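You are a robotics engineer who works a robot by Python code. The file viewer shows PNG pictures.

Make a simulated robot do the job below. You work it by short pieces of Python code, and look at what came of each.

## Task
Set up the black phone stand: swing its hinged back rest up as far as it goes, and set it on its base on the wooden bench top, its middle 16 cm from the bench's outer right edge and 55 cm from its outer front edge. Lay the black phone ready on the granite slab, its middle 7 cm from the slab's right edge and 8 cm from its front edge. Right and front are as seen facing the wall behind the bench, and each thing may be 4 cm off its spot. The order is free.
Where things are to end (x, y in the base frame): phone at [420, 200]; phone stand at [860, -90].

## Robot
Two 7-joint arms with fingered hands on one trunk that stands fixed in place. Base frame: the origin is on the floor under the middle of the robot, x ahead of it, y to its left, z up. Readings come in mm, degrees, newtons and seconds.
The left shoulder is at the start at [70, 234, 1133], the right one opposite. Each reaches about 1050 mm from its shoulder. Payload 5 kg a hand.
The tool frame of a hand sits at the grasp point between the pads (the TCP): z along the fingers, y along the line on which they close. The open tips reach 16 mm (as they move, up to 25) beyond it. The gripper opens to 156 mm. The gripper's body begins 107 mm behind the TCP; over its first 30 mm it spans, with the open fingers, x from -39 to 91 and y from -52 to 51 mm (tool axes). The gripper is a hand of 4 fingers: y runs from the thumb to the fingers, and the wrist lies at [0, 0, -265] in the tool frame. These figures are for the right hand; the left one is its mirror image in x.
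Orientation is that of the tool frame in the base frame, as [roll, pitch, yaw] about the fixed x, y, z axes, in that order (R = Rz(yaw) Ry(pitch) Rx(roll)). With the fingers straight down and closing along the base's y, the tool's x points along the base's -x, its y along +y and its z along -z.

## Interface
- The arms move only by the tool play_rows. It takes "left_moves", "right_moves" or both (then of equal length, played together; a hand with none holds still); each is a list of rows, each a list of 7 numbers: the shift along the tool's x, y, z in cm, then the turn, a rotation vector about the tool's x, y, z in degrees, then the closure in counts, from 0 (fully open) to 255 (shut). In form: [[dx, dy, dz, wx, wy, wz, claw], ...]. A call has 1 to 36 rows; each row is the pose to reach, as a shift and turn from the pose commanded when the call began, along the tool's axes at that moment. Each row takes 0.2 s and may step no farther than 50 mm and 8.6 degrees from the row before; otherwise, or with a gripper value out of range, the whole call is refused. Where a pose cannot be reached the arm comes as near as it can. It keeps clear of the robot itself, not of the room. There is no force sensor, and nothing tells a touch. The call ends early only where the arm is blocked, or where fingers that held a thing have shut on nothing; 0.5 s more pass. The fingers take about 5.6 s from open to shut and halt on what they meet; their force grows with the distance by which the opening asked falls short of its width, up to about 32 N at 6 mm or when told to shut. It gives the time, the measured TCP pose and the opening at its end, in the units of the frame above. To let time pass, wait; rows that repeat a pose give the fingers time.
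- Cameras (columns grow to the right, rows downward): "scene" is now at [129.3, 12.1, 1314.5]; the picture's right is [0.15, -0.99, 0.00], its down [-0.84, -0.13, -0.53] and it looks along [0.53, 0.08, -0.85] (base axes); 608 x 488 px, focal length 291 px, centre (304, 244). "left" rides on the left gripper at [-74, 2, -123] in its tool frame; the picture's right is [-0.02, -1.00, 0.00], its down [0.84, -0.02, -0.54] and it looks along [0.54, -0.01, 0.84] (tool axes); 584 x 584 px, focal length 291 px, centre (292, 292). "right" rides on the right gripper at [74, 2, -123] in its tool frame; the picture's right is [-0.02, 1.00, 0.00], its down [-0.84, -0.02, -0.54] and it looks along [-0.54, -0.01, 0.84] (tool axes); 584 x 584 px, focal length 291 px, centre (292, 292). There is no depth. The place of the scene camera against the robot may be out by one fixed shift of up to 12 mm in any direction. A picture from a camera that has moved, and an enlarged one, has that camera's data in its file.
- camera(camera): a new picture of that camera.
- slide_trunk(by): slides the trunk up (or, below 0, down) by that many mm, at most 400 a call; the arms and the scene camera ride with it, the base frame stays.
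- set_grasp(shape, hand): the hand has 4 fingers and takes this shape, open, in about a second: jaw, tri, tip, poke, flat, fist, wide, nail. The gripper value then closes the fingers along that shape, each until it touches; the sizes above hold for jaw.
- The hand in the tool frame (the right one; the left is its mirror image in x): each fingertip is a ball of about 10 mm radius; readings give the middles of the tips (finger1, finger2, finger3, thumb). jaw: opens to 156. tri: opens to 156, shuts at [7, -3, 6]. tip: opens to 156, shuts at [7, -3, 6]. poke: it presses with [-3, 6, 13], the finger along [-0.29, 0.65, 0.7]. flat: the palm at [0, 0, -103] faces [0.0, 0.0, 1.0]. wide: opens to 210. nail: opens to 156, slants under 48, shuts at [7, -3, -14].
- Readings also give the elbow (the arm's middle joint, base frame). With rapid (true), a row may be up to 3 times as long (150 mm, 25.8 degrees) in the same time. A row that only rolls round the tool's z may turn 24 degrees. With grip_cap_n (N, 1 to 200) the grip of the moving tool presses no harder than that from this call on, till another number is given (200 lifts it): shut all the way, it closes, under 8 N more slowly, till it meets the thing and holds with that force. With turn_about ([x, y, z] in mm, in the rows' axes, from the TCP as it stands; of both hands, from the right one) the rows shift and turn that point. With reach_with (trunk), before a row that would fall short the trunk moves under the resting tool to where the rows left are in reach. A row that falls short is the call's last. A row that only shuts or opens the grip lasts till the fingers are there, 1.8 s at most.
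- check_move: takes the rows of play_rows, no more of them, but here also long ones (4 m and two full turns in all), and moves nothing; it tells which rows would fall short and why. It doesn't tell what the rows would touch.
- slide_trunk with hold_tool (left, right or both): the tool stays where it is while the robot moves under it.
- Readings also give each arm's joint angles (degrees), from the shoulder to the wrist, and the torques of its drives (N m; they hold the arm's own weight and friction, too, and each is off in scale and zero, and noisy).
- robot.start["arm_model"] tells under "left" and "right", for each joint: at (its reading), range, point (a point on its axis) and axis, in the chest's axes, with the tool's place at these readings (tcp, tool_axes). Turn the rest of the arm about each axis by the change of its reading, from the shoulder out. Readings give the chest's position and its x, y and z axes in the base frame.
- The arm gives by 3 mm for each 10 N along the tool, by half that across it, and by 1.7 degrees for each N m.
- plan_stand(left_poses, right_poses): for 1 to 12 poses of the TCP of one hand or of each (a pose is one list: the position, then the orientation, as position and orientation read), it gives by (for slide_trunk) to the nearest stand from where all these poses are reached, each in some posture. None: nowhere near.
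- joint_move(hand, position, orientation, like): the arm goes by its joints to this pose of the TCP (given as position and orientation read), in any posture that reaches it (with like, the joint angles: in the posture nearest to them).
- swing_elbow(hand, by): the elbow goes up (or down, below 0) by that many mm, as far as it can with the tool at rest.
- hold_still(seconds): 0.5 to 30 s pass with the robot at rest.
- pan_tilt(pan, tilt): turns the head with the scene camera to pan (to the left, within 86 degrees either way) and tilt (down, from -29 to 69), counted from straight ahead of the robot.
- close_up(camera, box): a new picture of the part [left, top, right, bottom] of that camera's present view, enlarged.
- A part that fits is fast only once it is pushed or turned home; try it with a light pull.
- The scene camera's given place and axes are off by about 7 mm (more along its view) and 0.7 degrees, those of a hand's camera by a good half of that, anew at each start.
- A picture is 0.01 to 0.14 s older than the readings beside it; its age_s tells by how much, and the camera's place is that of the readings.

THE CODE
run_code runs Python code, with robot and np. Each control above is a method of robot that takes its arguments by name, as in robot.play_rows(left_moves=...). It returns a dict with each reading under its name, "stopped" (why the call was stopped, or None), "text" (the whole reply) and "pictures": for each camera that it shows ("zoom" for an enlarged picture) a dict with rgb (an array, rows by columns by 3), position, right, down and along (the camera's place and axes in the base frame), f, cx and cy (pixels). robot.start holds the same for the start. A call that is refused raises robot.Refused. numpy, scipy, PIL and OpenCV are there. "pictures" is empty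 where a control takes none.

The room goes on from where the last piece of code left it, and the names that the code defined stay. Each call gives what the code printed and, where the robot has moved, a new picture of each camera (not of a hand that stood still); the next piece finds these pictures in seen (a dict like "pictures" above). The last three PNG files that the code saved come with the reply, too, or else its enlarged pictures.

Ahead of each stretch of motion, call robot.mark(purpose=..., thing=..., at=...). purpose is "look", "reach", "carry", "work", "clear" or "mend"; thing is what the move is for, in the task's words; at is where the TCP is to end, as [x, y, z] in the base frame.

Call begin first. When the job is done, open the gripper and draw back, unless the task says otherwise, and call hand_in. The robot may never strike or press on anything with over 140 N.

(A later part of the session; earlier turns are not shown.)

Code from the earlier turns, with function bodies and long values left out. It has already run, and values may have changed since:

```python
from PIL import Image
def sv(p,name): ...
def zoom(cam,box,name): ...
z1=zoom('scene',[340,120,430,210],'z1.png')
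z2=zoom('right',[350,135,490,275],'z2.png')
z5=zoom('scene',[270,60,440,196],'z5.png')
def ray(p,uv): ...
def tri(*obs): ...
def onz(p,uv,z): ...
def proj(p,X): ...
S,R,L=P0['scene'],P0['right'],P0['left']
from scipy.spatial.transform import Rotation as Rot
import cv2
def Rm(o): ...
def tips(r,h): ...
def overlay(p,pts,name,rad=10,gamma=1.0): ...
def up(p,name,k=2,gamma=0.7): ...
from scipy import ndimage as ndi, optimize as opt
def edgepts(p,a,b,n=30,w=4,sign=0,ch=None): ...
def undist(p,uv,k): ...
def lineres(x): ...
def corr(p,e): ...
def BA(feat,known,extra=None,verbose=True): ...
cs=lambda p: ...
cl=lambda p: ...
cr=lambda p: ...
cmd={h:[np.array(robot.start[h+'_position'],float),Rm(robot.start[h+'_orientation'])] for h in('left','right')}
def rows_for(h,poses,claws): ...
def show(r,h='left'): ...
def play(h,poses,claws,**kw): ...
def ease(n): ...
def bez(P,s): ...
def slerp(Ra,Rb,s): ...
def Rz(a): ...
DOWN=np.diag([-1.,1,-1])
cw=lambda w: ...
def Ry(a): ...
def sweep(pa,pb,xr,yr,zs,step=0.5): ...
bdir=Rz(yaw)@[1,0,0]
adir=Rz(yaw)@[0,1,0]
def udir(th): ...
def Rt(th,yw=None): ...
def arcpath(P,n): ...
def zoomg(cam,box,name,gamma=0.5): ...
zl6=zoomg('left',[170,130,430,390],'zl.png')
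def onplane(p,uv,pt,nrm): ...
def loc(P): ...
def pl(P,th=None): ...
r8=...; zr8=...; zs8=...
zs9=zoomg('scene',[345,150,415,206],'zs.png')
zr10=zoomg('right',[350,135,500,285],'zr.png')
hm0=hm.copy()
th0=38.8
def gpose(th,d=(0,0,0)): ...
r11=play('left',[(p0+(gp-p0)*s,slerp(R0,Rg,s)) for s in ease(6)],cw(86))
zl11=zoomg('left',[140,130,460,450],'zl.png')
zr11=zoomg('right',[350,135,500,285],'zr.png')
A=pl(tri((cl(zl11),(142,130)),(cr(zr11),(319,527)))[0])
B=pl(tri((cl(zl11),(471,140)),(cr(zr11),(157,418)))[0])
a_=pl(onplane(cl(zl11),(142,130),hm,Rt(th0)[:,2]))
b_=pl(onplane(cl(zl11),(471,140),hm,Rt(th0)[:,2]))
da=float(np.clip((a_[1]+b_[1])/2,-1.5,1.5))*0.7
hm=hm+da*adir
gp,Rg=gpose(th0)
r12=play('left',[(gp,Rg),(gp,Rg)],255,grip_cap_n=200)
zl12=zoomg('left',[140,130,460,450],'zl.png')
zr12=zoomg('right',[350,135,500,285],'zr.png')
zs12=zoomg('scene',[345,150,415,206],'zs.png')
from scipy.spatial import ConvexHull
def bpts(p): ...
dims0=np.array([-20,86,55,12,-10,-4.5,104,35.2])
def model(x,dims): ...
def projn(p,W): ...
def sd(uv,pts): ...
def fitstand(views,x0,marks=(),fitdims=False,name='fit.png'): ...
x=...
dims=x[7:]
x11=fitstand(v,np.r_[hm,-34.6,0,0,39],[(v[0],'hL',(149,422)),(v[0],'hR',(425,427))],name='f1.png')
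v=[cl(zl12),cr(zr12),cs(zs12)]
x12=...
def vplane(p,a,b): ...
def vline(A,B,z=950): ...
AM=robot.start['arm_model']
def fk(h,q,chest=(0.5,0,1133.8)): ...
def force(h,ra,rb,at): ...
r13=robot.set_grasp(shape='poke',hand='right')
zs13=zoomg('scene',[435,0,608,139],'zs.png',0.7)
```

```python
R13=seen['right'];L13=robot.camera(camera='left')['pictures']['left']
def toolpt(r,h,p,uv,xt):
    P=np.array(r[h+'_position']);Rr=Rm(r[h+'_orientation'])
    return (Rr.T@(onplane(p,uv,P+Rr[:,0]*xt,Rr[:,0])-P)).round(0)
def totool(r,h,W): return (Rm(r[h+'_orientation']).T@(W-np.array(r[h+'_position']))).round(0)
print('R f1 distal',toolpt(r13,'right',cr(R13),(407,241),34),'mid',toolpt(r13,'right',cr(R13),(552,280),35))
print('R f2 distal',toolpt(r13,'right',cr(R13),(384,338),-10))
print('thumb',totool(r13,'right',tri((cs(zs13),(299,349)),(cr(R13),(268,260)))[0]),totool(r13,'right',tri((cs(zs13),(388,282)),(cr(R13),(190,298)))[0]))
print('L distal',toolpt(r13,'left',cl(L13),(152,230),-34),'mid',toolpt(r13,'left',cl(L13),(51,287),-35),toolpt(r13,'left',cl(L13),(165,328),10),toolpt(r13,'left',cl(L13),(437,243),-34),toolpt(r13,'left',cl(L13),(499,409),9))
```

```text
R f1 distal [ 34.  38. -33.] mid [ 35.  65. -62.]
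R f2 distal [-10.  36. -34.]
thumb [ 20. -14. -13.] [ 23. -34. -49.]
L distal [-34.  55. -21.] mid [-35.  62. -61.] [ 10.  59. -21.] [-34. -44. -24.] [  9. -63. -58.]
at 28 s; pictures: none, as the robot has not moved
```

```python
def chain(P,r,n=4):
    P=np.array(P,float);return [np.r_[a+(b-a)*s,r] for a,b in zip(P[:-1],P[1:]) for s in np.linspace(0,1,n)]
def body(sx):
    B=[np.array([x,y,z,26.]) for x in(-16,16) for y in(-26,0,26) for z in(-122,-145)]
    B+=chain([(0,0,-165),(0,0,-230)],42)+[np.array([0,0,-265,62.]),np.array([sx*74,0,-125,26.]),np.array([sx*60,0,-150,22.]),np.array([-sx*45,0,-140,14.])]
    return B
LH=body(-1)
for sx in(-1,1):
    for sy in(-1,1): LH+=chain([(22*sx,32*sy,-105),(22*sx,62*sy,-60),(22*sx,57*sy,-21)],14)+chain([(22*sx,57*sy,-21),(22*sx,42*sy,5)],11)
LH=np.array(LH)
RH=body(1)
for sx,sy in((1,1),(-1,1),(-1,-1)): RH+=chain([(22*sx,32*sy,-105),(22*sx,66*sy,-62),(22*sx,38*sy,-33)],14)+chain([(22*sx,38*sy,-33),(22*sx,13*sy,-36)],11)
RH+=chain([(22,-35,-105),(23,-36,-49),(12,-18,-15)],13)
RH=np.array(RH);RT=np.array(chain([(12,-18,-15),(0,0,6)],10))
def place(M,p,Rr): return np.c_[M[:,:3]@Rr.T+p,M[:,3]]
def clear(A,B): return (np.linalg.norm(A[:,None,:3]-B[None,:,:3],axis=2)-A[:,None,3]-B[None,:,3]).min()
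yaw2=-33.3;b2=Rz(yaw2)@[1,0,0];a2=Rz(yaw2)@[0,1,0];pin=np.array([711.2,-89.6,756.])
pl_,Rl_=np.array(r13['left_position']),Rm(r13['left_orientation'])
def swung(p,Rr,d):
    D=Rot.from_rotvec(-a2*np.radians(d)).as_matrix();return pin+D@(p-pin),D@Rr
OB=[place(LH,*swung(pl_,Rl_,d)) for d in(0,15)]
OB.append(np.array([np.r_[pin+u*(b2*np.cos(t)+[0,0,np.sin(t)])+a*a2,2] for t in np.radians([46,60]) for u in np.linspace(30,105,8) for a in(-35,-15,5)]))
OB=np.vstack(OB)
def boxd(A,lo,hi): return (np.linalg.norm(np.maximum(np.maximum(lo-A[:,:3],A[:,:3]-hi),0),axis=1)-A[:,3]).min()
def score(tip,Rr):
    p=tip-Rr@[0,0,6];A=place(RH,p,Rr);A2=np.vstack([place(RH,p+[0,0,16],Rr),place(RT,p+[0,0,16],Rr)])
    return np.array([min(clear(A,OB),clear(A2,OB)),(A[:,2]-A[:,3]).min()-747,boxd(A,np.array([320,-250,700]),np.array([1150,-229,773])),boxd(A,np.array([768,-1000,0]),np.array([1200,-330,2000]))])
out=[]
for bb,aa in((74,-43),):
    tip=pin+bb*b2+aa*a2+[0,0,6]
    for az in range(30,150,10):
        for tilt in range(15,65,5):
            for roll in range(-180,180,15):
                ax=Rz(az)@[0,-1,0];Rr=Rot.from_rotvec(ax*np.radians(tilt)).as_matrix()@Rz(roll)@DOWN
                s=score(tip,Rr);out.append((min(s[0],s[1]+3,s[2],s[3]-15),bb,aa,az,tilt,roll,s.round(0)))
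out.sort(key=lambda t:-t[0])
for o in out[:12]: print(o)
print()
for o in [o for o in out if abs(o[5])<=60][:25]: print(o)
```

```text
(np.float64(-3.1185715616761627), 74, -43, 50, 55, -105, array([-3., -6., -2., 63.]))
(np.float64(-3.192295958380223), 74, -43, 60, 50, -105, array([-3.,  2., -3., 44.]))
(np.float64(-4.417208855764962), 74, -43, 70, 45, -90, array([-4.,  5., -4., 22.]))
(np.float64(-4.942982113357981), 74, -43, 50, 50, -105, array([-5., -2.,  1., 63.]))
(np.float64(-5.4620996364491905), 74, -43, 60, 55, -105, array([-1., -2., -5., 43.]))
(np.float64(-5.976232264976751), 74, -43, 60, 45, -105, array([-6.,  7., -0., 45.]))
(np.float64(-6.493310998041899), 74, -43, 140, 30, -45, array([-6., 22.,  2., 15.]))
(np.float64(-6.533474188151882), 74, -43, 60, 55, 75, array([-7., -2., -3., 43.]))
(np.float64(-7.122871065423579), 74, -43, 70, 40, -90, array([-7.,  9.,  2., 16.]))
(np.float64(-7.308900973844558), 74, -43, 140, 25, -45, array([-7., 26.,  6., 28.]))
(np.float64(-7.325050319939489), 74, -43, 130, 25, -45, array([-7., 25.,  3., 14.]))
(np.float64(-7.474158238249703), 74, -43, 50, 50, -120, array([-7.,  4., -7., 61.]))

(np.float64(-6.493310998041899), 74, -43, 140, 30, -45, array([-6., 22.,  2., 15.]))
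(np.float64(-7.308900973844558), 74, -43, 140, 25, -45, array([-7., 26.,  6., 28.]))
(np.float64(-7.325050319939489), 74, -43, 130, 25, -45, array([-7., 25.,  3., 14.]))
(np.float64(-8.696553415512078), 74, -43, 140, 30, -30, array([-9., 21., -2., 15.]))
(np.float64(-8.91605852545869), 74, -43, 130, 20, -45, array([-9., 25.,  6., 31.]))
(np.float64(-10.08994164806943), 74, -43, 100, 20, -60, array([-10.,  23.,   6.,  11.]))
(np.float64(-10.544577439135075), 74, -43, 120, 20, -45, array([-11.,  24.,   4.,  22.]))
(np.float64(-10.575928228299624), 74, -43, 140, 25, -30, array([-11.,  24.,   2.,  28.]))
(np.float64(-10.835972592643703), 74, -43, 120, 15, 60, array([-11.,  17.,  18.,  41.]))
(np.float64(-11.287384188837976), 74, -43, 140, 20, -30, array([-11.,  25.,   6.,  42.]))
(np.float64(-11.293793019339319), 74, -43, 60, 55, 60, array([-11.,   4., -11.,  46.]))
(np.float64(-11.778046916913288), 74, -43, 130, 15, -30, array([-12.,  24.,   8.,  48.]))
(np.float64(-11.803359199177745), 74, -43, 140, 30, -60, array([-12.,  18.,   9.,  15.]))
(np.float64(-11.81468616550844), 74, -43, 70, 20, 45, array([-12.,  15.,  12.,  30.]))
(np.float64(-11.878749136748233), 74, -43, 50, 60, 60, array([-12.,  -9., -11.,  65.]))
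(np.float64(-11.971492093168905), 74, -43, 110, 15, 60, array([-12.,  17.,  18.,  36.]))
(np.float64(-12.053563883261887), 74, -43, 120, 20, 60, array([-12.,  14.,  14.,  22.]))
(np.float64(-12.067978369037334), 74, -43, 140, 15, -30, array([-12.,  25.,   9.,  57.]))
(np.float64(-12.124185951589837), 74, -43, 140, 20, -45, array([-12.,  26.,   9.,  42.]))
(np.float64(-12.16547654228729), 74, -43, 130, 25, 60, array([-12.,  12.,  11.,  14.]))
(np.float64(-12.187485750361668), 74, -43, 110, 20, -60, array([-12.,  25.,   7.,  15.]))
(np.float64(-12.352903929548063), 74, -43, 120, 25, -60, array([-11.,  26.,   5.,   3.]))
(np.float64(-12.352903929548063), 74, -43, 120, 25, -45, array([-11.,  23.,   0.,   3.]))
(np.float64(-12.50238024584497), 74, -43, 80, 20, 45, array([-13.,  15.,  11.,  18.]))
(np.float64(-12.568972580981661), 74, -43, 110, 20, 60, array([-13.,  14.,  13.,  15.]))
at 28 s; pictures: none, as the robot has not moved
```

```python
v=[cr(z2),cs(z1)]
xa=fitstand(v,x[:7],[(v[0],'tL',(352,564)),(v[0],'tR',(176,446)),(v[1],'hL',(165,271)),(v[1],'hR',(318,369))],name='f0.png')
v=[cr(zr8),cs(zs8)]
xb=fitstand(v,x[:7],[(v[0],'tL',(329,525)),(v[0],'tR',(165,416)),(v[1],'hL',(123,180)),(v[1],'hR',(369,332))],name='f0.png')
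v=[cr(zr10),cs(zs9)]
xb=fitstand(v,x11,[(v[0],'tL',(318,527)),(v[0],'tR',(156,418)),(v[1],'hR',(373,330))],name='f0.png')
v=[cr(zr12),cs(zs12)]
xc=fitstand(v,x12,[(v[0],'tL',(359,528)),(v[0],'tR',(188,421)),(v[1],'hL',(125,174)),(v[1],'hR',(377,322))],name='f1.png')
def inplate(x,W):
    Rw=Rz(x[3])@Ry(-x[4])@Rot.from_euler('x',x[5],degrees=True).as_matrix()@Ry(-x[6]);return (((W-x[:3])@Rw)*[1,1,-1]).round(1)
print(inplate(xc,tips(r12,'left')));print(inplate(xa,tips(r8,'left')))
zs14=zoomg('scene',[345,150,415,206],'zs.png')
zl14=zoomg('left',[140,130,460,450],'zl.png')
```

```text
fit pin [709.6 -88.1 756. ] yaw,tip,roll [-34.8   0.1  -0. ] hinge 41.9 rms [(195, 0.3), (189, 0.48)]
fit pin [709.7 -88.2 755.5] yaw,tip,roll [-34.6   0.4   0.2] hinge 41.7 rms [(177, 0.38), (172, 0.31)]
fit pin [709.7 -88.8 756.8] yaw,tip,roll [-34.8   1.4   0.2] hinge 38.8 rms [(203, 0.44), (158, 0.38)]
fit pin [710.3 -89.4 758.2] yaw,tip,roll [-33.1   7.2   0.1] hinge 39.8 rms [(177, 0.33), (154, 0.31)]
[[ 84.7  33.1  16.5]
 [ 41.8  41.9   4.6]
 [ 41.4 -42.5   2.8]
 [ 83.  -40.6  13.7]]
[[ 88.8  42.2  -0.3]
 [ 43.9  41.9   0.8]
 [ 43.2 -41.4  -0.2]
 [ 87.6 -42.1   0.4]]
at 28 s; pictures: f1.png, zs.png, zl.png
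```

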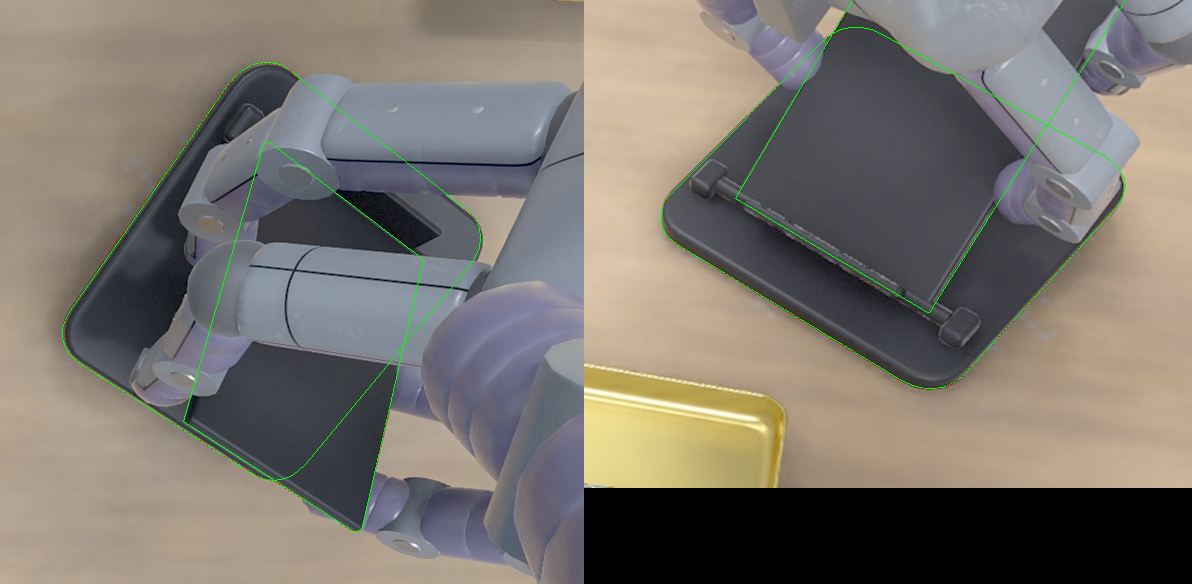

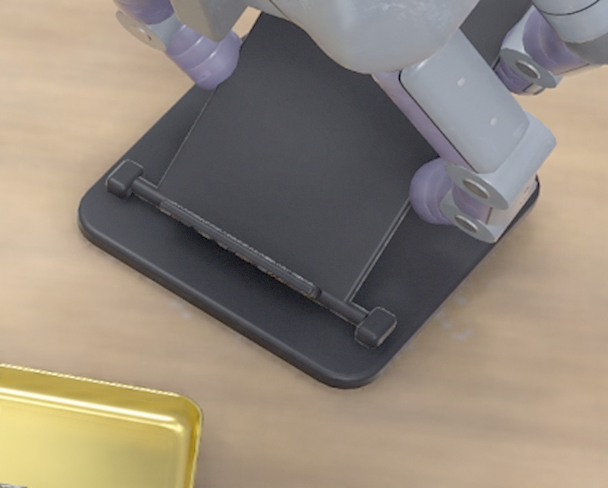

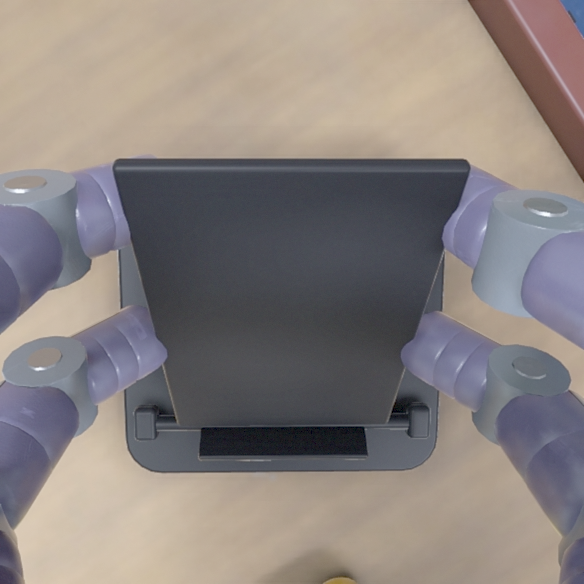

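```python
def uvec(th): return b2*np.cos(np.radians(th))+np.array([0,0,np.sin(np.radians(th))])
def nvec(th): return b2*np.sin(np.radians(th))-np.array([0,0,np.cos(np.radians(th))])
def lpress(phi,bb,dz=0):
    Rr=Rt(phi,yaw2);return pin+bb*b2+[0,0,6+dz]-Rr@[22,0,6],Rr
LH2=body(-1)
for sx in(-1,1):
    for sy in(-1,1): LH2+=chain([(22*sx,32*sy,-105),(22*sx,66*sy,-60),(22*sx,63*sy,-21)],14)+chain([(22*sx,63*sy,-21),(22*sx,49*sy,6)],11)
LH2=np.array(LH2)
def plated(A,th):
    v=A[:,:3]-pin;l=np.c_[v@uvec(th),v@a2,v@nvec(th),A[:,3]];return boxd(l,np.array([0,-35.5,-1.5]),np.array([105,35.5,1.5]))
def Rgen(az,tilt,roll): return Rot.from_rotvec((Rz(az)@[0,-1,0])*np.radians(tilt)).as_matrix()@Rz(roll)@DOWN
def score1(Rr,aa,uu,LO,ths=(39,55,70,85)):
    S_=[]
    for th in ths:
        p=pin+uu*uvec(th)+aa*a2+10.5*nvec(th)-Rr@[0,0,6];A=place(RH,p,Rr)
        S_.append([clear(np.vstack([A,place(RT,p,Rr)]),LO),plated(A,th),boxd(A,np.array([320,-250,700]),np.array([1150,-229,773])),boxd(A,np.array([768,-1000,0]),np.array([1200,-330,2000]))])
    return np.min(S_,0)
for phi in(50,62):
    LO=place(LH2,*lpress(phi,36));print('left over table',(LO[:,2]-LO[:,3])[LO[:,3]>12].min()-747)
    out=[]
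    for aa in(-22,-8):
      for az in range(50,150,15):
        for tilt in range(15,65,10):
            for roll in range(-105,120,15):
                s=score1(Rgen(az,tilt,roll),aa,95,LO);out.append((round(min(s[0],s[1]+15,s[2],s[3]-25)),aa,az,tilt,roll,s.round(0)))
    out.sort(key=lambda t:-t[0])
    for o in out[:22]: print(phi,o)
```

```text
left over table 18.355265461536533
50 (2, -8, 140, 35, -45, array([ 2., -4., 51., 28.]))
50 (1, -8, 140, 35, -60, array([ 1., -1., 58., 28.]))
50 (0, -22, 140, 25, -60, array([-0., -1., 59., 42.]))
50 (-1, -22, 140, 25, -75, array([-1.,  1., 64., 42.]))
50 (-2, -22, 125, 15, -75, array([-2.,  1., 66., 58.]))
50 (-2, -8, 125, 25, -60, array([-2., -2., 59., 34.]))
50 (-2, -8, 140, 35, -30, array([-2., -6., 47., 28.]))
50 (-3, -22, 125, 25, -75, array([ 1.,  0., 60., 22.]))
50 (-3, -22, 125, 25, -60, array([-1., -2., 54., 22.]))
50 (-3, -22, 125, 25, 105, array([-1., 13., 60., 22.]))
50 (-3, -22, 140, 15, -75, array([-3.,  1., 69., 71.]))
50 (-4, -22, 95, 15, -90, array([-4.,  1., 66., 46.]))
50 (-4, -22, 110, 15, -75, array([-4.,  0., 63., 50.]))
50 (-4, -22, 140, 25, -45, array([-4., -3., 53., 42.]))
50 (-4, -22, 140, 25, 105, array([-4., 13., 66., 42.]))
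50 (-4, -8, 140, 25, -60, array([-4., -1., 64., 54.]))
50 (-4, -8, 140, 25, -45, array([-4., -3., 58., 54.]))
50 (-5, -22, 95, 15, -75, array([-5.,  0., 61., 46.]))
50 (-5, -22, 110, 15, -90, array([-5.,  1., 65., 50.]))
50 (-5, -22, 110, 15, 105, array([-5., 10., 63., 50.]))
50 (-5, -22, 125, 15, 105, array([-5., 10., 66., 55.]))
50 (-5, -22, 125, 25, -45, array([-5., -3., 48., 22.]))
left over table 13.675732195219098
62 (14, -22, 140, 25, -75, array([14.,  1., 64., 42.]))
62 (14, -22, 140, 25, -60, array([14., -1., 59., 42.]))
62 (14, -8, 140, 25, -60, array([14., -1., 64., 54.]))
62 (13, -22, 140, 15, -60, array([13., -1., 63., 71.]))
62 (12, -22, 140, 25, -45, array([13., -3., 53., 42.]))
62 (12, -8, 140, 25, -45, array([19., -3., 58., 54.]))
62 (11, -22, 95, 15, -75, array([11.,  0., 61., 46.]))
62 (11, -22, 125, 15, -60, array([11., -1., 60., 58.]))
62 (11, -22, 140, 15, -45, array([11., -2., 59., 71.]))
62 (11, -22, 140, 25, -30, array([11., -3., 49., 42.]))
62 (11, -8, 140, 15, -45, array([11., -3., 64., 82.]))
62 (10, -22, 110, 15, -75, array([10.,  0., 63., 50.]))
62 (10, -22, 125, 15, -45, array([10., -3., 56., 58.]))
62 (10, -22, 140, 25, 105, array([10., 13., 66., 42.]))
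62 (10, -8, 125, 15, -45, array([10., -4., 62., 70.]))
62 (9, -22, 80, 15, -75, array([ 9., -0., 59., 48.]))
62 (9, -22, 95, 15, 105, array([ 9., 10., 61., 46.]))
62 (9, -22, 110, 15, -60, array([ 9., -2., 58., 50.]))
62 (9, -22, 110, 15, 105, array([ 9., 10., 63., 50.]))
62 (9, -22, 125, 15, -75, array([ 9.,  1., 66., 58.]))
62 (9, -8, 80, 15, -60, array([ 9., -3., 61., 59.]))
62 (9, -8, 95, 15, -60, array([ 9., -2., 62., 58.]))
at 28 s; pictures: none, as the robot has not moved
```

```python
edge=pin-19.5*b2-[0,0,8.5]
def tipped(p,Rr,d):
    D=Rot.from_rotvec(-a2*np.radians(d)).as_matrix();return edge+D@(p-edge),D@Rr
def platepts(th,pn): return np.array([np.r_[pn+u*uvec(th)+a*a2,2] for u in np.linspace(30,105,12) for a in(-35,-22,-10,5)])
def score3(Rr,states):
    S_=[]
    for tip,O in states:
        p=tip-Rr@[0,0,6];A=place(RH,p,Rr)
        S_.append([clear(np.vstack([A,place(RT,p,Rr)]),O),(A[:,2]-A[:,3]).min()-747,boxd(A,np.array([320,-250,700]),np.array([1150,-229,773])),boxd(A,np.array([768,-1000,0]),np.array([1200,-330,2000]))])
    return np.min(S_,0)
tip0=pin+73*b2-41*a2+[0,0,6]
cases={'plate only':[(tip0,platepts(39,pin))]}
for d in(12,22):
    st=[(tip0,np.vstack([place(LH,*swung(pl_,Rl_,d)),platepts(47+d,pin)]))]
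    st.append((tipped(tip0,np.eye(3),7+d)[0],np.vstack([place(LH,*tipped(pl_,Rl_,d)),platepts(47+d,tipped(pin,np.eye(3),7+d)[0])])))
    cases[d]=st
for k,st in cases.items():
    out=[]
    for az in range(35,130,15):
        for tilt in range(10,55,8):
            for roll in range(-120,120,15):
                s=score3(Rgen(az,tilt,roll),st);out.append((round(min(s[0],s[1]+5,s[2]+3,s[3]-25)),az,tilt,roll,s.round(0)))
    out.sort(key=lambda t:-t[0])
    for o in out[:12]: print(k,o)
```

```text
plate only (6, 50, 42, 60, array([ 6., 11.,  5., 67.]))
plate only (6, 65, 42, 75, array([ 6., 11.,  6., 33.]))
plate only (5, 65, 42, -105, array([ 6., 11.,  2., 33.]))
plate only (3, 35, 50, 60, array([ 4., -2.,  5., 92.]))
plate only (3, 50, 42, -105, array([ 3.,  6.,  7., 65.]))
plate only (3, 50, 42, 75, array([ 3.,  6., 12., 65.]))
plate only (3, 50, 50, -105, array([ 7., -2.,  2., 64.]))
plate only (3, 50, 50, 75, array([ 7., -2.,  7., 64.]))
plate only (2, 35, 42, 60, array([ 2.,  6., 12., 90.]))
plate only (2, 50, 42, 45, array([ 3.,  9., -1., 70.]))
plate only (2, 50, 50, 60, array([10.,  4., -1., 67.]))
plate only (2, 65, 42, 60, array([ 6.,  9., -1., 33.]))
12 (-2, 50, 50, -105, array([-2., -2.,  2., 64.]))
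12 (-2, 65, 50, -90, array([ 1., -2., -5., 36.]))
12 (-4, 110, 18, -45, array([-4., 23.,  6., 25.]))
12 (-5, 65, 42, -90, array([-5.,  6.,  1., 33.]))
12 (-5, 65, 50, 90, array([-5., -2., -5., 29.]))
12 (-5, 125, 18, -45, array([-5., 25.,  8., 35.]))
12 (-6, 50, 34, -90, array([-6., 10., 11., 64.]))
12 (-6, 65, 34, -75, array([-6., 10., -3., 25.]))
12 (-6, 95, 18, -45, array([-6., 21.,  4., 21.]))
12 (-7, 50, 42, -105, array([-7.,  6.,  7., 65.]))
12 (-7, 50, 50, -90, array([-7., -6., -5., 65.]))
12 (-8, 50, 42, -90, array([-8.,  2.,  5., 66.]))
22 (-2, 50, 50, -90, array([-0., -6., -5., 65.]))
22 (-2, 125, 18, -30, array([-2., 23.,  6., 35.]))
22 (-3, 65, 50, -90, array([-3., -2., -5., 36.]))
22 (-3, 65, 50, 90, array([-3., -2., -5., 29.]))
22 (-3, 110, 18, -45, array([-3., 23.,  6., 25.]))
22 (-4, 80, 10, -45, array([-4., 21., 12., 61.]))
22 (-4, 95, 10, -45, array([-4., 22., 12., 58.]))
22 (-4, 95, 18, -45, array([-3., 21.,  4., 21.]))
22 (-4, 110, 18, -30, array([-4., 21.,  4., 25.]))
22 (-4, 125, 18, -45, array([-4., 25.,  8., 35.]))
22 (-5, 65, 26, -60, array([-5., 17., -1., 28.]))
22 (-5, 65, 34, -75, array([-5., 10., -3., 25.]))
at 28 s; pictures: none, as the robot has not moved
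```

```python
robot.mark(purpose='mend',thing='phone stand base',at=[746,-113,782])
r15=play('left',[tuple(cmd['left'])],cw(79))
zl15=zoomg('left',[140,130,460,450],'zl.png')
zr15=zoomg('right',[350,135,500,285],'zr.png')
zs15=zoomg('scene',[345,150,415,206],'zs.png')
x15=fitstand([cl(zl15),cr(zr15),cs(zs15)],np.r_[pin,-33.3,0,0,40])
```

```text
stopped None t 29.3
  position [749.3, -115.3, 800.2]
  orientation [-179.8, 32.7, 145.5]
  gripper_width 79.6
  fingertips [[-22.0, 49.9, 6.9], [21.5, 50.7, 7.1], [22.2, -48.9, 6.8], [-21.6, -49.1, 5.4]]
  joint angles [66.1, 18.1, -68.6, 73.8, -124.9, 64.3, -72.7]
  joint torques [30.74, -3.73, 11.68, 7.4, 1.05, -0.66, -0.19]
  elbow [388.1, 312.8, 1002.7]
  chest [1.1, -0.7, 1133.3]
fit pin [703.7 -88.3 756.1] yaw,tip,roll [-31.3   0.7  -0. ] hinge 39.9 rms [(201, 0.37), (122, 0.54), (183, 0.34)]
at 29 s; pictures: scene, left, zr.png, zs.png, fit.png
```

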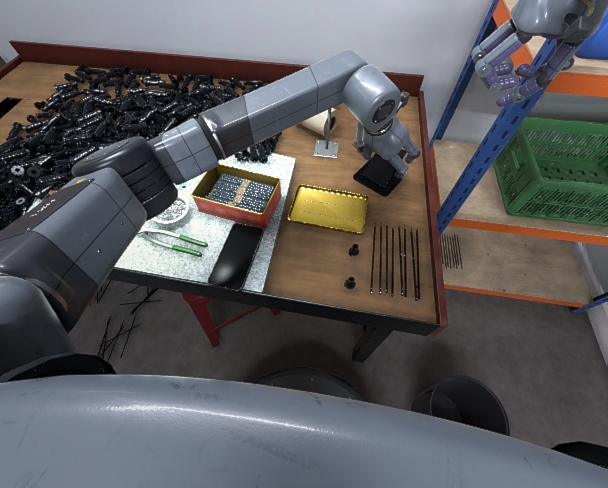

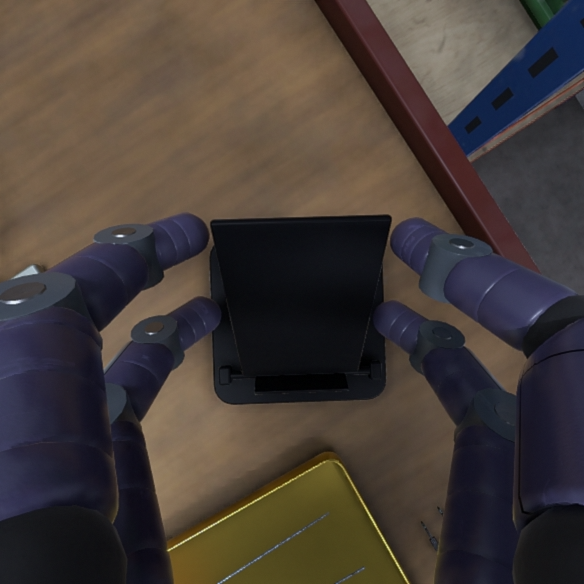

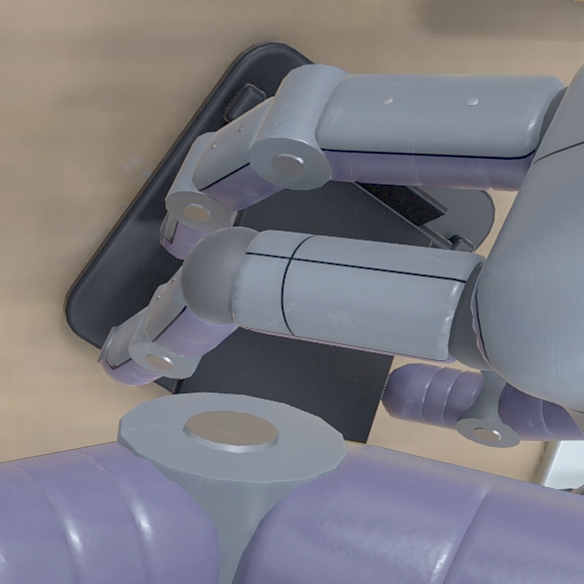

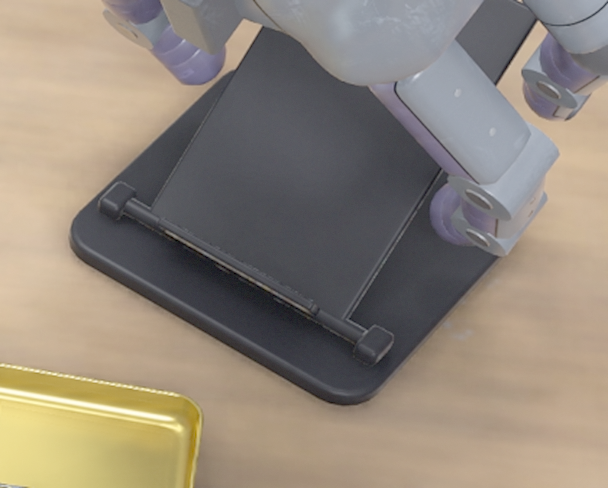

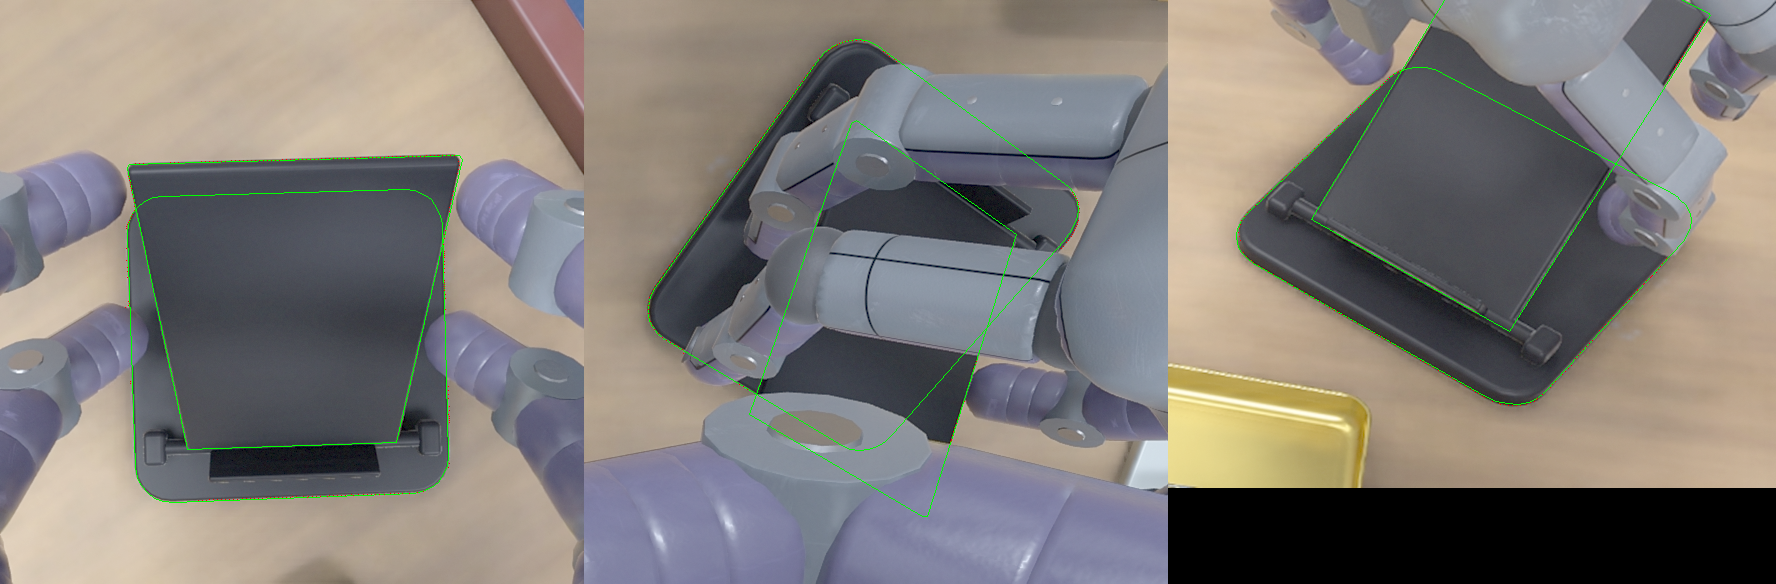

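```python
yaw2=-31.3;b2=Rz(yaw2)@[1,0,0];a2=Rz(yaw2)@[0,1,0];pin=np.array([703.7,-88.3,756.])
phi,bb=66,38
LO=place(LH2,*lpress(phi,bb));print(lpress(phi,bb)[0],'left over table',(LO[:,2]-LO[:,3])[LO[:,3]>12].min()-747,'plate',[round(plated(LO,t)) for t in(40,55,70,85,95)])
out=[]
for aa in(-18,):
  for az in range(65,150,15):
    for tilt in range(5,36,5):
        for roll in range(-90,0,10):
            s=score1(Rgen(az,tilt,roll),aa,95,LO,(40,55,70,85));out.append((round(min(s[0],s[1]+22,s[2],s[3]-30)),aa,az,tilt,roll,s.round(0)))
out.sort(key=lambda t:-t[0])
for o in out[:20]: print(o)
def rpush(th,gap=0,uu=95,aa=-18): return pin+uu*uvec(th)+aa*a2+(10.5+gap)*nvec(th)-RR@[0,0,6],RR
RR=Rgen(110,15,-60)
print([score1(RR,-18,95,LO,(t,)).round(0) for t in(40,55,70,85,95)])
hov=(rpush(40,6,125)[0]+[0,0,25],RR)
print(hov[0],rpush(40)[0],rpush(85)[0])
print(robot.check_move(right_moves=rows_for('right',[hov,rpush(40,6,115),rpush(40),rpush(60),rpush(85)],0))['text'])
print(robot.check_move(left_moves=rows_for('left',[lpress(phi,bb,8),lpress(phi,bb,-6)],cw(79)))['text'])
```

```text
[ 739.1317874  -109.84286441  784.53841993] left over table 11.981889363046662 plate [2, 9, 14, 14, 7]
(17, -18, 140, 25, -70, array([17.,  1., 68., 49.]))
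(17, -18, 140, 25, -60, array([17., -1., 63., 49.]))
(16, -18, 125, 20, -70, array([16., -0., 66., 47.]))
(16, -18, 140, 20, -60, array([16., -0., 66., 63.]))
(16, -18, 140, 25, -50, array([16., -2., 59., 49.]))
(15, -18, 140, 15, -60, array([15., -1., 68., 78.]))
(15, -18, 140, 20, -70, array([15.,  1., 70., 63.]))
(15, -18, 140, 20, -50, array([15., -2., 62., 63.]))
(15, -18, 140, 25, -80, array([15.,  1., 67., 49.]))
(15, -18, 140, 25, -40, array([15., -4., 56., 49.]))
(14, -18, 125, 20, -60, array([14., -1., 61., 47.]))
(14, -18, 140, 10, -60, array([14., -0., 70., 93.]))
(14, -18, 140, 20, -40, array([14., -4., 59., 63.]))
(14, -18, 140, 25, -30, array([14., -5., 53., 49.]))
(13, -18, 110, 15, -70, array([13., -0., 66., 57.]))
(13, -18, 125, 10, -60, array([13., -1., 68., 84.]))
(13, -18, 125, 15, -70, array([13.,  0., 68., 66.]))
(13, -18, 125, 15, -60, array([13., -1., 65., 66.]))
(13, -18, 140, 15, -50, array([13., -2., 65., 78.]))
(13, -18, 140, 15, -40, array([13., -3., 62., 78.]))
[array([11.,  2., 62., 57.]), array([20., -0., 83., 66.]), array([ 29.,  -2., 100.,  77.]), array([ 19.,  -1., 113.,  92.]), array([  4.,   1., 120., 104.])]
[ 785.76135034 -160.39637951  854.50427286] [ 762.82933389 -146.45349496  814.81691123] [ 710.89220562 -114.875226    855.51891598]
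every row is in reach
right fingertips at the last pose, as now bent (base frame): [[716.0, -99.0, 900.0], [737.0, -136.0, 889.0], [714.0, -149.0, 887.0], [710.0, -113.0, 849.0]]
every row is in reach
left fingertips at the last pose, as now bent (base frame): [[778.0, -75.0, 796.0], [763.0, -66.0, 756.0], [712.0, -151.0, 756.0], [726.0, -160.0, 796.0]]
at 29 s; pictures: scene
```

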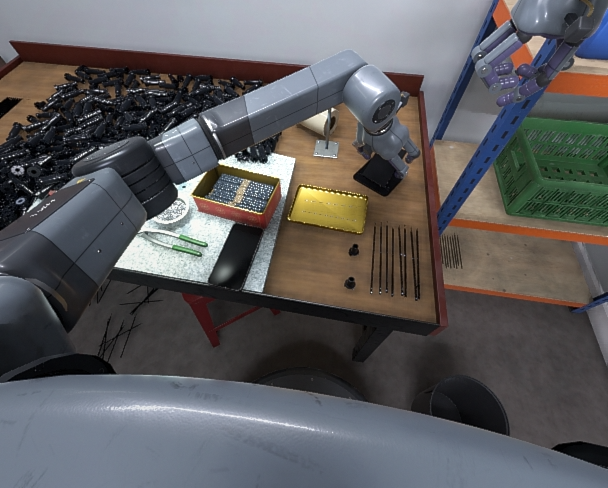

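```python
RR=Rgen(130,19,-62)
def rpush(th,gap=0,uu=95,aa=-13): return pin+uu*uvec(th)+aa*a2+(10.5+gap)*nvec(th)-RR@[0,0,6],RR
print([score1(RR,-13,95,LO,(t,)).round(0) for t in(40,55,70,85,95)])
hov=(rpush(40,8,126)[0]+[0,0,8],RR)
t=robot.check_move(right_moves=rows_for('right',[hov,rpush(40),rpush(85)],0))['text'];print(t)
n=15;ss=ease(n);sl=np.r_[ease(10),np.ones(n-10)]
pL,RL=cmd['left'];gL,RgL=lpress(phi,bb,2)
lp=[(pL+(gL-pL)*s,slerp(RL,RgL,s)) for s in sl]
pR,R0R=cmd['right']
rp=[(p,slerp(R0R,RR,s)) for p,s in zip(arcpath([pR,(745,-205,975),hov[0]+[5,0,80],hov[0]],n),ss)]
ok='every row' in t
for (a,Ra),(b,Rb) in zip(lp,rp):
    A=place(LH2,a,Ra);B=np.vstack([place(RH,b,Rb),place(RT,b,Rb)])
    c=[clear(A,B),plated(A,40),plated(B,40),boxd(B,np.array([768,-1000,0]),np.array([1200,-330,2000]))];print(np.round(c))
    ok&=c[0]>12 and c[2]>5 and c[3]>25
def play2(lp,lc,rp,rc,**kw):
    r=robot.play_rows(left_moves=rows_for('left',lp,lc),right_moves=rows_for('right',rp,rc),**kw)
    cmd['left']=[np.array(lp[-1][0]),lp[-1][1]];cmd['right']=[np.array(rp[-1][0]),rp[-1][1]]
    show(r,'left');show(r,'right');return r
if ok:
    robot.mark(purpose='reach',thing='phone stand back rest',at=[float(a) for a in rpush(40)[0].round()])
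    r16=play2(lp,cw(79),rp,0)
    zl16=zoomg('left',[140,80,460,400],'zl.png')
    zs16=zoomg('scene',[335,110,455,206],'zs.png')
    st=lambda W:np.c_[(W-pin)@b2,(W-pin)@a2,W[:,2]].round(1)
    print(st(tips(r16,'left')),st(tips(r16,'right')))
```

```text
[array([17.,  2., 66., 60.]), array([24., -0., 87., 68.]), array([ 33.,  -1., 104.,  79.]), array([ 17.,   1., 118.,  91.]), array([  5.,   3., 124., 100.])]
every row is in reach
right fingertips at the last pose, as now bent (base frame): [[725.0, -95.0, 899.0], [744.0, -133.0, 885.0], [721.0, -145.0, 887.0], [713.0, -109.0, 849.0]]
[114.   1. 216.  35.]
[118.   2. 209.  31.]
[116.   2. 197.  28.]
[107.   3. 181.  26.]
[ 98.   3. 163.  28.]
[ 94.   2. 144.  35.]
[ 96.   2. 124.  43.]
[101.   2. 103.  50.]
[100.   2.  84.  54.]
[85.  3. 65. 56.]
[72.  3. 48. 55.]
[61.  3. 34. 52.]
[54.  3. 25. 49.]
[48.  3. 20. 46.]
[46.  3. 18. 45.]
stopped None t 32.8
  position [739.2, -109.7, 785.6]
  orientation [179.7, 65.9, 148.5]
  gripper_width 79.2
  fingertips [[-22.0, 49.3, 6.0], [22.6, 49.1, 6.5], [22.2, -48.9, 6.8], [-21.6, -49.1, 5.4]]
  joint angles [36.8, 25.6, -52.3, 95.0, -163.9, 37.5, -59.7]
  joint torques [24.52, -4.24, 9.29, 11.45, 0.8, -1.12, -0.21]
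  elbow [279.9, 361.1, 883.1]
  chest [1.1, -0.6, 1133.8]
stopped None t 32.8
  position [790.9, -156.4, 835.3]
  orientation [-175.9, -18.8, 117.5]
  gripper_width 0.0
  fingertips [[22.4, 14.4, -40.0], [-22.3, 12.8, -39.8], [-22.6, -12.8, -40.4], [0.6, 0.0, 5.6]]
  joint angles [82.7, 13.5, -74.2, 35.8, 92.8, -98.4, -5.3]
  joint torques [36.19, 0.86, 7.74, 3.06, -0.79, -0.06, -0.01]
  elbow [418.4, -285.1, 1100.2]
  chest [1.1, -0.6, 1133.8]
[[ 55.8  49.4 803.3]
 [ 38.1  49.3 762.4]
 [ 38.7 -48.7 762.5]
 [ 55.3 -49.  803. ]] [[111.4   6.3 879.3]
 [146.7 -16.9 864.8]
 [134.4 -39.3 867. ]
 [107.7 -12.  830.2]]
at 33 s; pictures: scene, right, left, zl.png, zs.png
```

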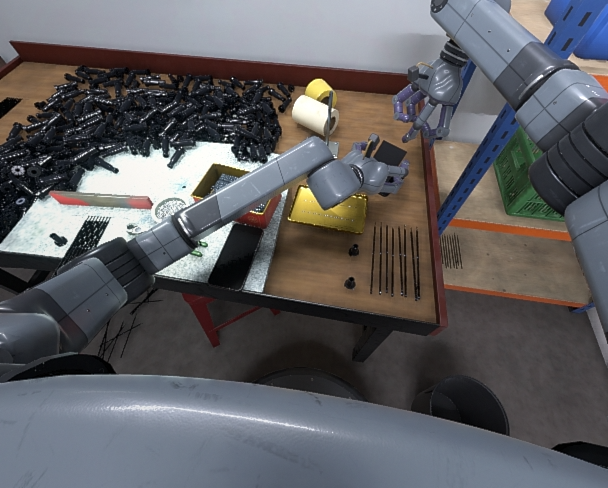

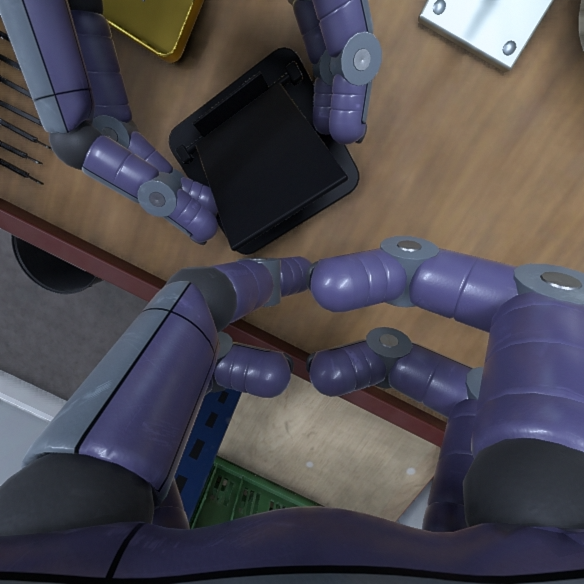

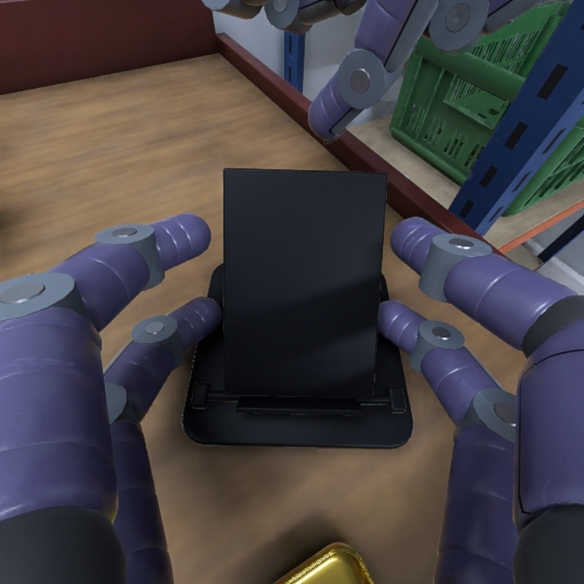

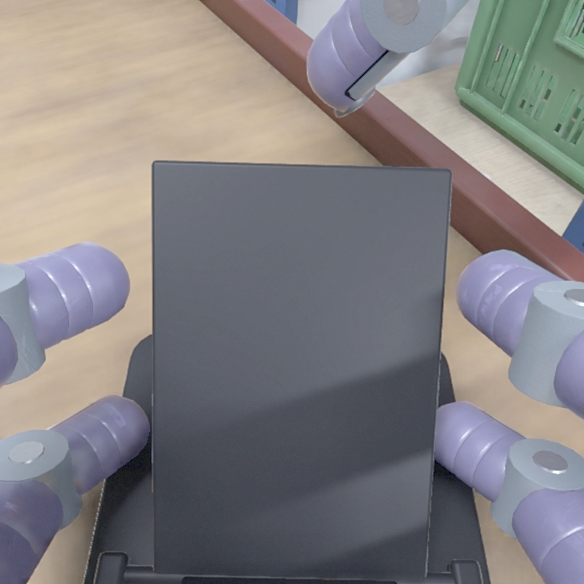

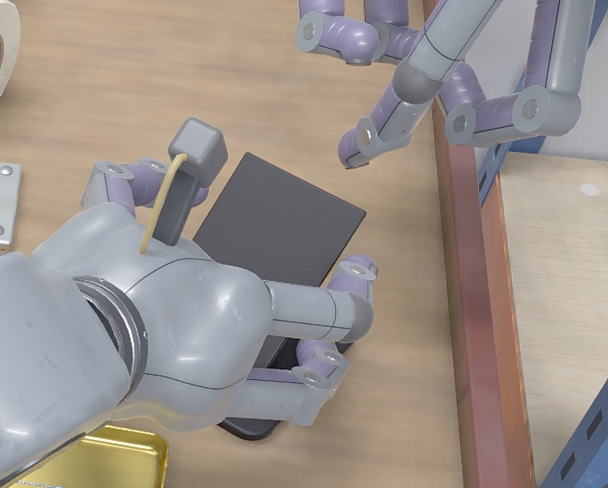

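```python
def look(x0,rb=[140,20,400,280],lb=[130,120,470,460],sb=[335,110,455,206],marks=()):
    global vl,vr,vs
    vl=cl(robot.close_up(camera='left',box=lb)['pictures']['zoom']);vr=cr(robot.close_up(camera='right',box=rb)['pictures']['zoom']);vs=cs(robot.close_up(camera='scene',box=sb)['pictures']['zoom'])
    return fitstand([vl,vr,vs],x0)
x16=look(x15)
assert np.linalg.norm(x16[:2]-pin[:2])<3
robot.mark(purpose='work',thing='phone stand back rest',at=[float(a) for a in rpush(70)[0].round()])
n1=6;s1=ease(n1)
rp=[(bez([cmd['right'][0],rpush(40,8,112)[0],rpush(40,5,96)[0],rpush(40,1)[0]],s),RR) for s in s1]
lp=[lpress(phi,bb,2-7.5*s) for s in s1]
rp+=[rpush(40+16*s) for s in ease(8)];lp+=[lp[-1]]*8
r17=play2(lp,cw(79),rp,0)
print(st(tips(r17,'left')),st(tips(r17,'right')))
print('F left',force('left',r16,r17,pin+38*b2),'F right',force('right',r16,r17,tips(r17,'right')[3]))
x17=look(np.r_[x16[:6],54])
```

```text
fit pin [704.1 -89.2 755. ] yaw,tip,roll [-31.8   2.8  -0.5] hinge 37.3 rms [(147, 0.9), (121, 0.43), (107, 0.47)]
stopped None t 36.0
  position [739.0, -109.6, 781.5]
  orientation [-180.0, 66.0, 148.8]
  gripper_width 79.2
  fingertips [[-22.0, 49.3, 6.0], [22.6, 49.1, 6.5], [21.4, -50.0, 6.1], [-21.6, -49.1, 5.4]]
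  joint angles [32.9, 23.5, -48.1, 94.6, -163.6, 37.2, -64.9]
  joint torques [21.64, -3.7, 6.91, 9.8, 0.58, -0.28, -0.26]
  elbow [271.7, 350.2, 865.7]
  chest [1.1, -0.6, 1133.1]
stopped None t 36.0
  position [751.2, -133.5, 831.6]
  orientation [-176.0, -18.7, 117.5]
  gripper_width 0.0
  fingertips [[22.4, 14.4, -40.0], [-22.3, 12.8, -39.8], [-22.6, -12.8, -40.4], [0.2, -1.8, 7.3]]
  joint angles [80.0, 24.5, -75.7, 59.2, 96.1, -95.9, 6.7]
  joint torques [36.41, 0.18, 12.94, 3.13, -0.16, -0.47, 0.0]
  elbow [402.7, -347.9, 1083.2]
  chest [1.1, -0.6, 1133.1]
[[ 55.6  49.5 799.2]
 [ 37.9  49.2 758.2]
 [ 38.2 -49.9 759.5]
 [ 55.  -48.9 799. ]] [[ 65.5   5.3 875.6]
 [100.8 -18.  861.2]
 [ 88.5 -40.4 863.4]
 [ 60.8 -14.6 824.9]]
F left [-1.2  0.3  4.3] F right [ 1.9 -0.6 -7.9]
fit pin [703.9 -87.2 756.1] yaw,tip,roll [-33.6   1.5  -1. ] hinge 51.8 rms [(73, 0.77), (16, 0.54), (26, 0.6)]
at 36 s; pictures: scene, right, left, fit.png
```

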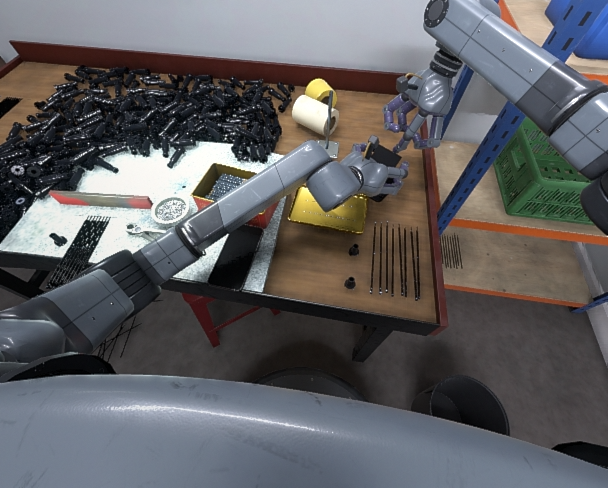

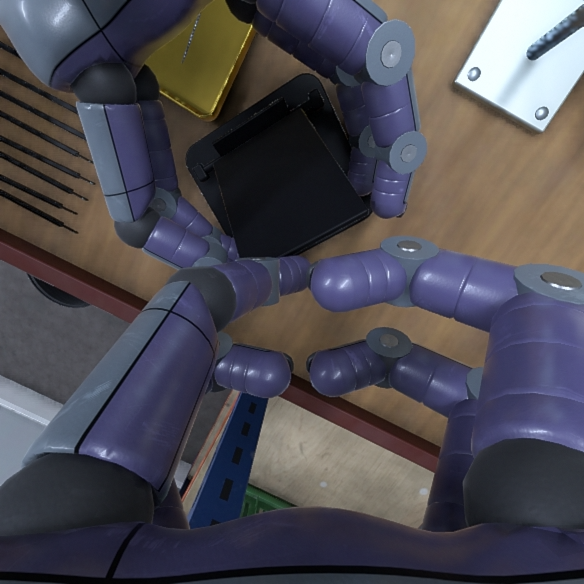

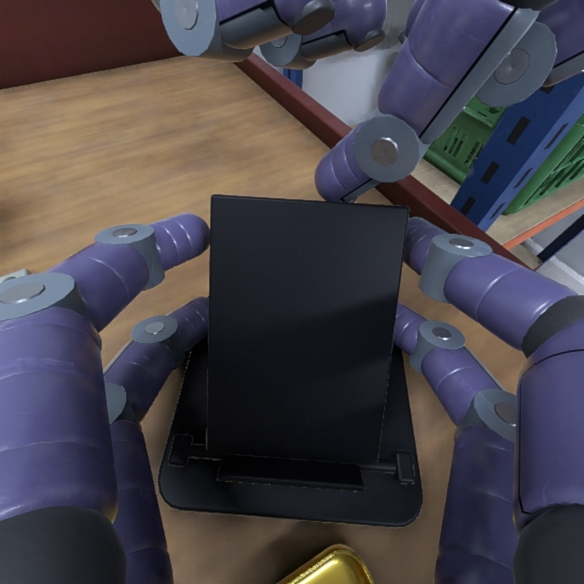

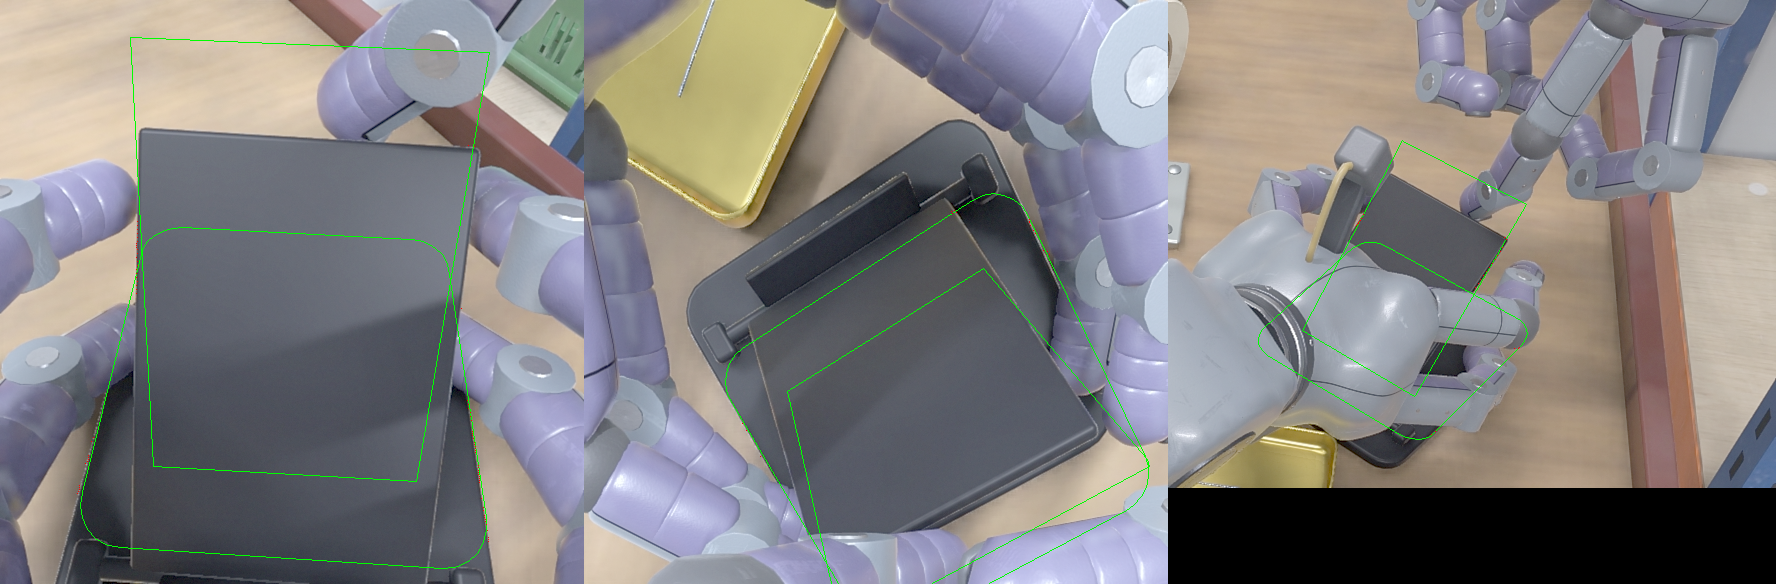

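```python
A_,B_=cl(seen['left']),cr(seen['right'])
mk=[(A_,'tL',(213,197)),(A_,'tR',(409,209)),(A_,'hL',(181,449)),(A_,'hR',(404,465)),(vr,'tL',(518,430)),(vr,'hL',(396,174)),(vr,'hR',(134,342)),(vs,'tR',(339,240))]
def fitmarks(x0,mk):
    f=lambda x:np.concatenate([(proj(p,model(x,dims)[2][k])-uv)*200/p['f'] for p,k,uv in mk]+[[x[4]*.05]])
    return opt.least_squares(f,x0).x
x0=fitmarks(np.r_[pin-20*b2,-33,0,0,42],mk);print(x0.round(1))
x17=fitstand([A_,vr,vs],x0,mk)
print(inplate(x17,tips(r17,'right'))[3])
z=zoomg('left',[280,130,420,270],'zl.png');z=zoomg('scene',[375,130,415,162],'zs.png')
```

```text
[ 6.838e+02 -7.370e+01  7.535e+02 -3.420e+01  2.160e+01 -4.000e-01
  2.130e+01]
fit pin [683.8 -73.3 754.2] yaw,tip,roll [-34.5   3.6  -0.5] hinge 39.9 rms [(95, 0.69), (79, 0.3), (70, 0.55)]
[111.3 -12.8   8.3]
at 36 s; pictures: fit.png, zl.png, zs.png
```

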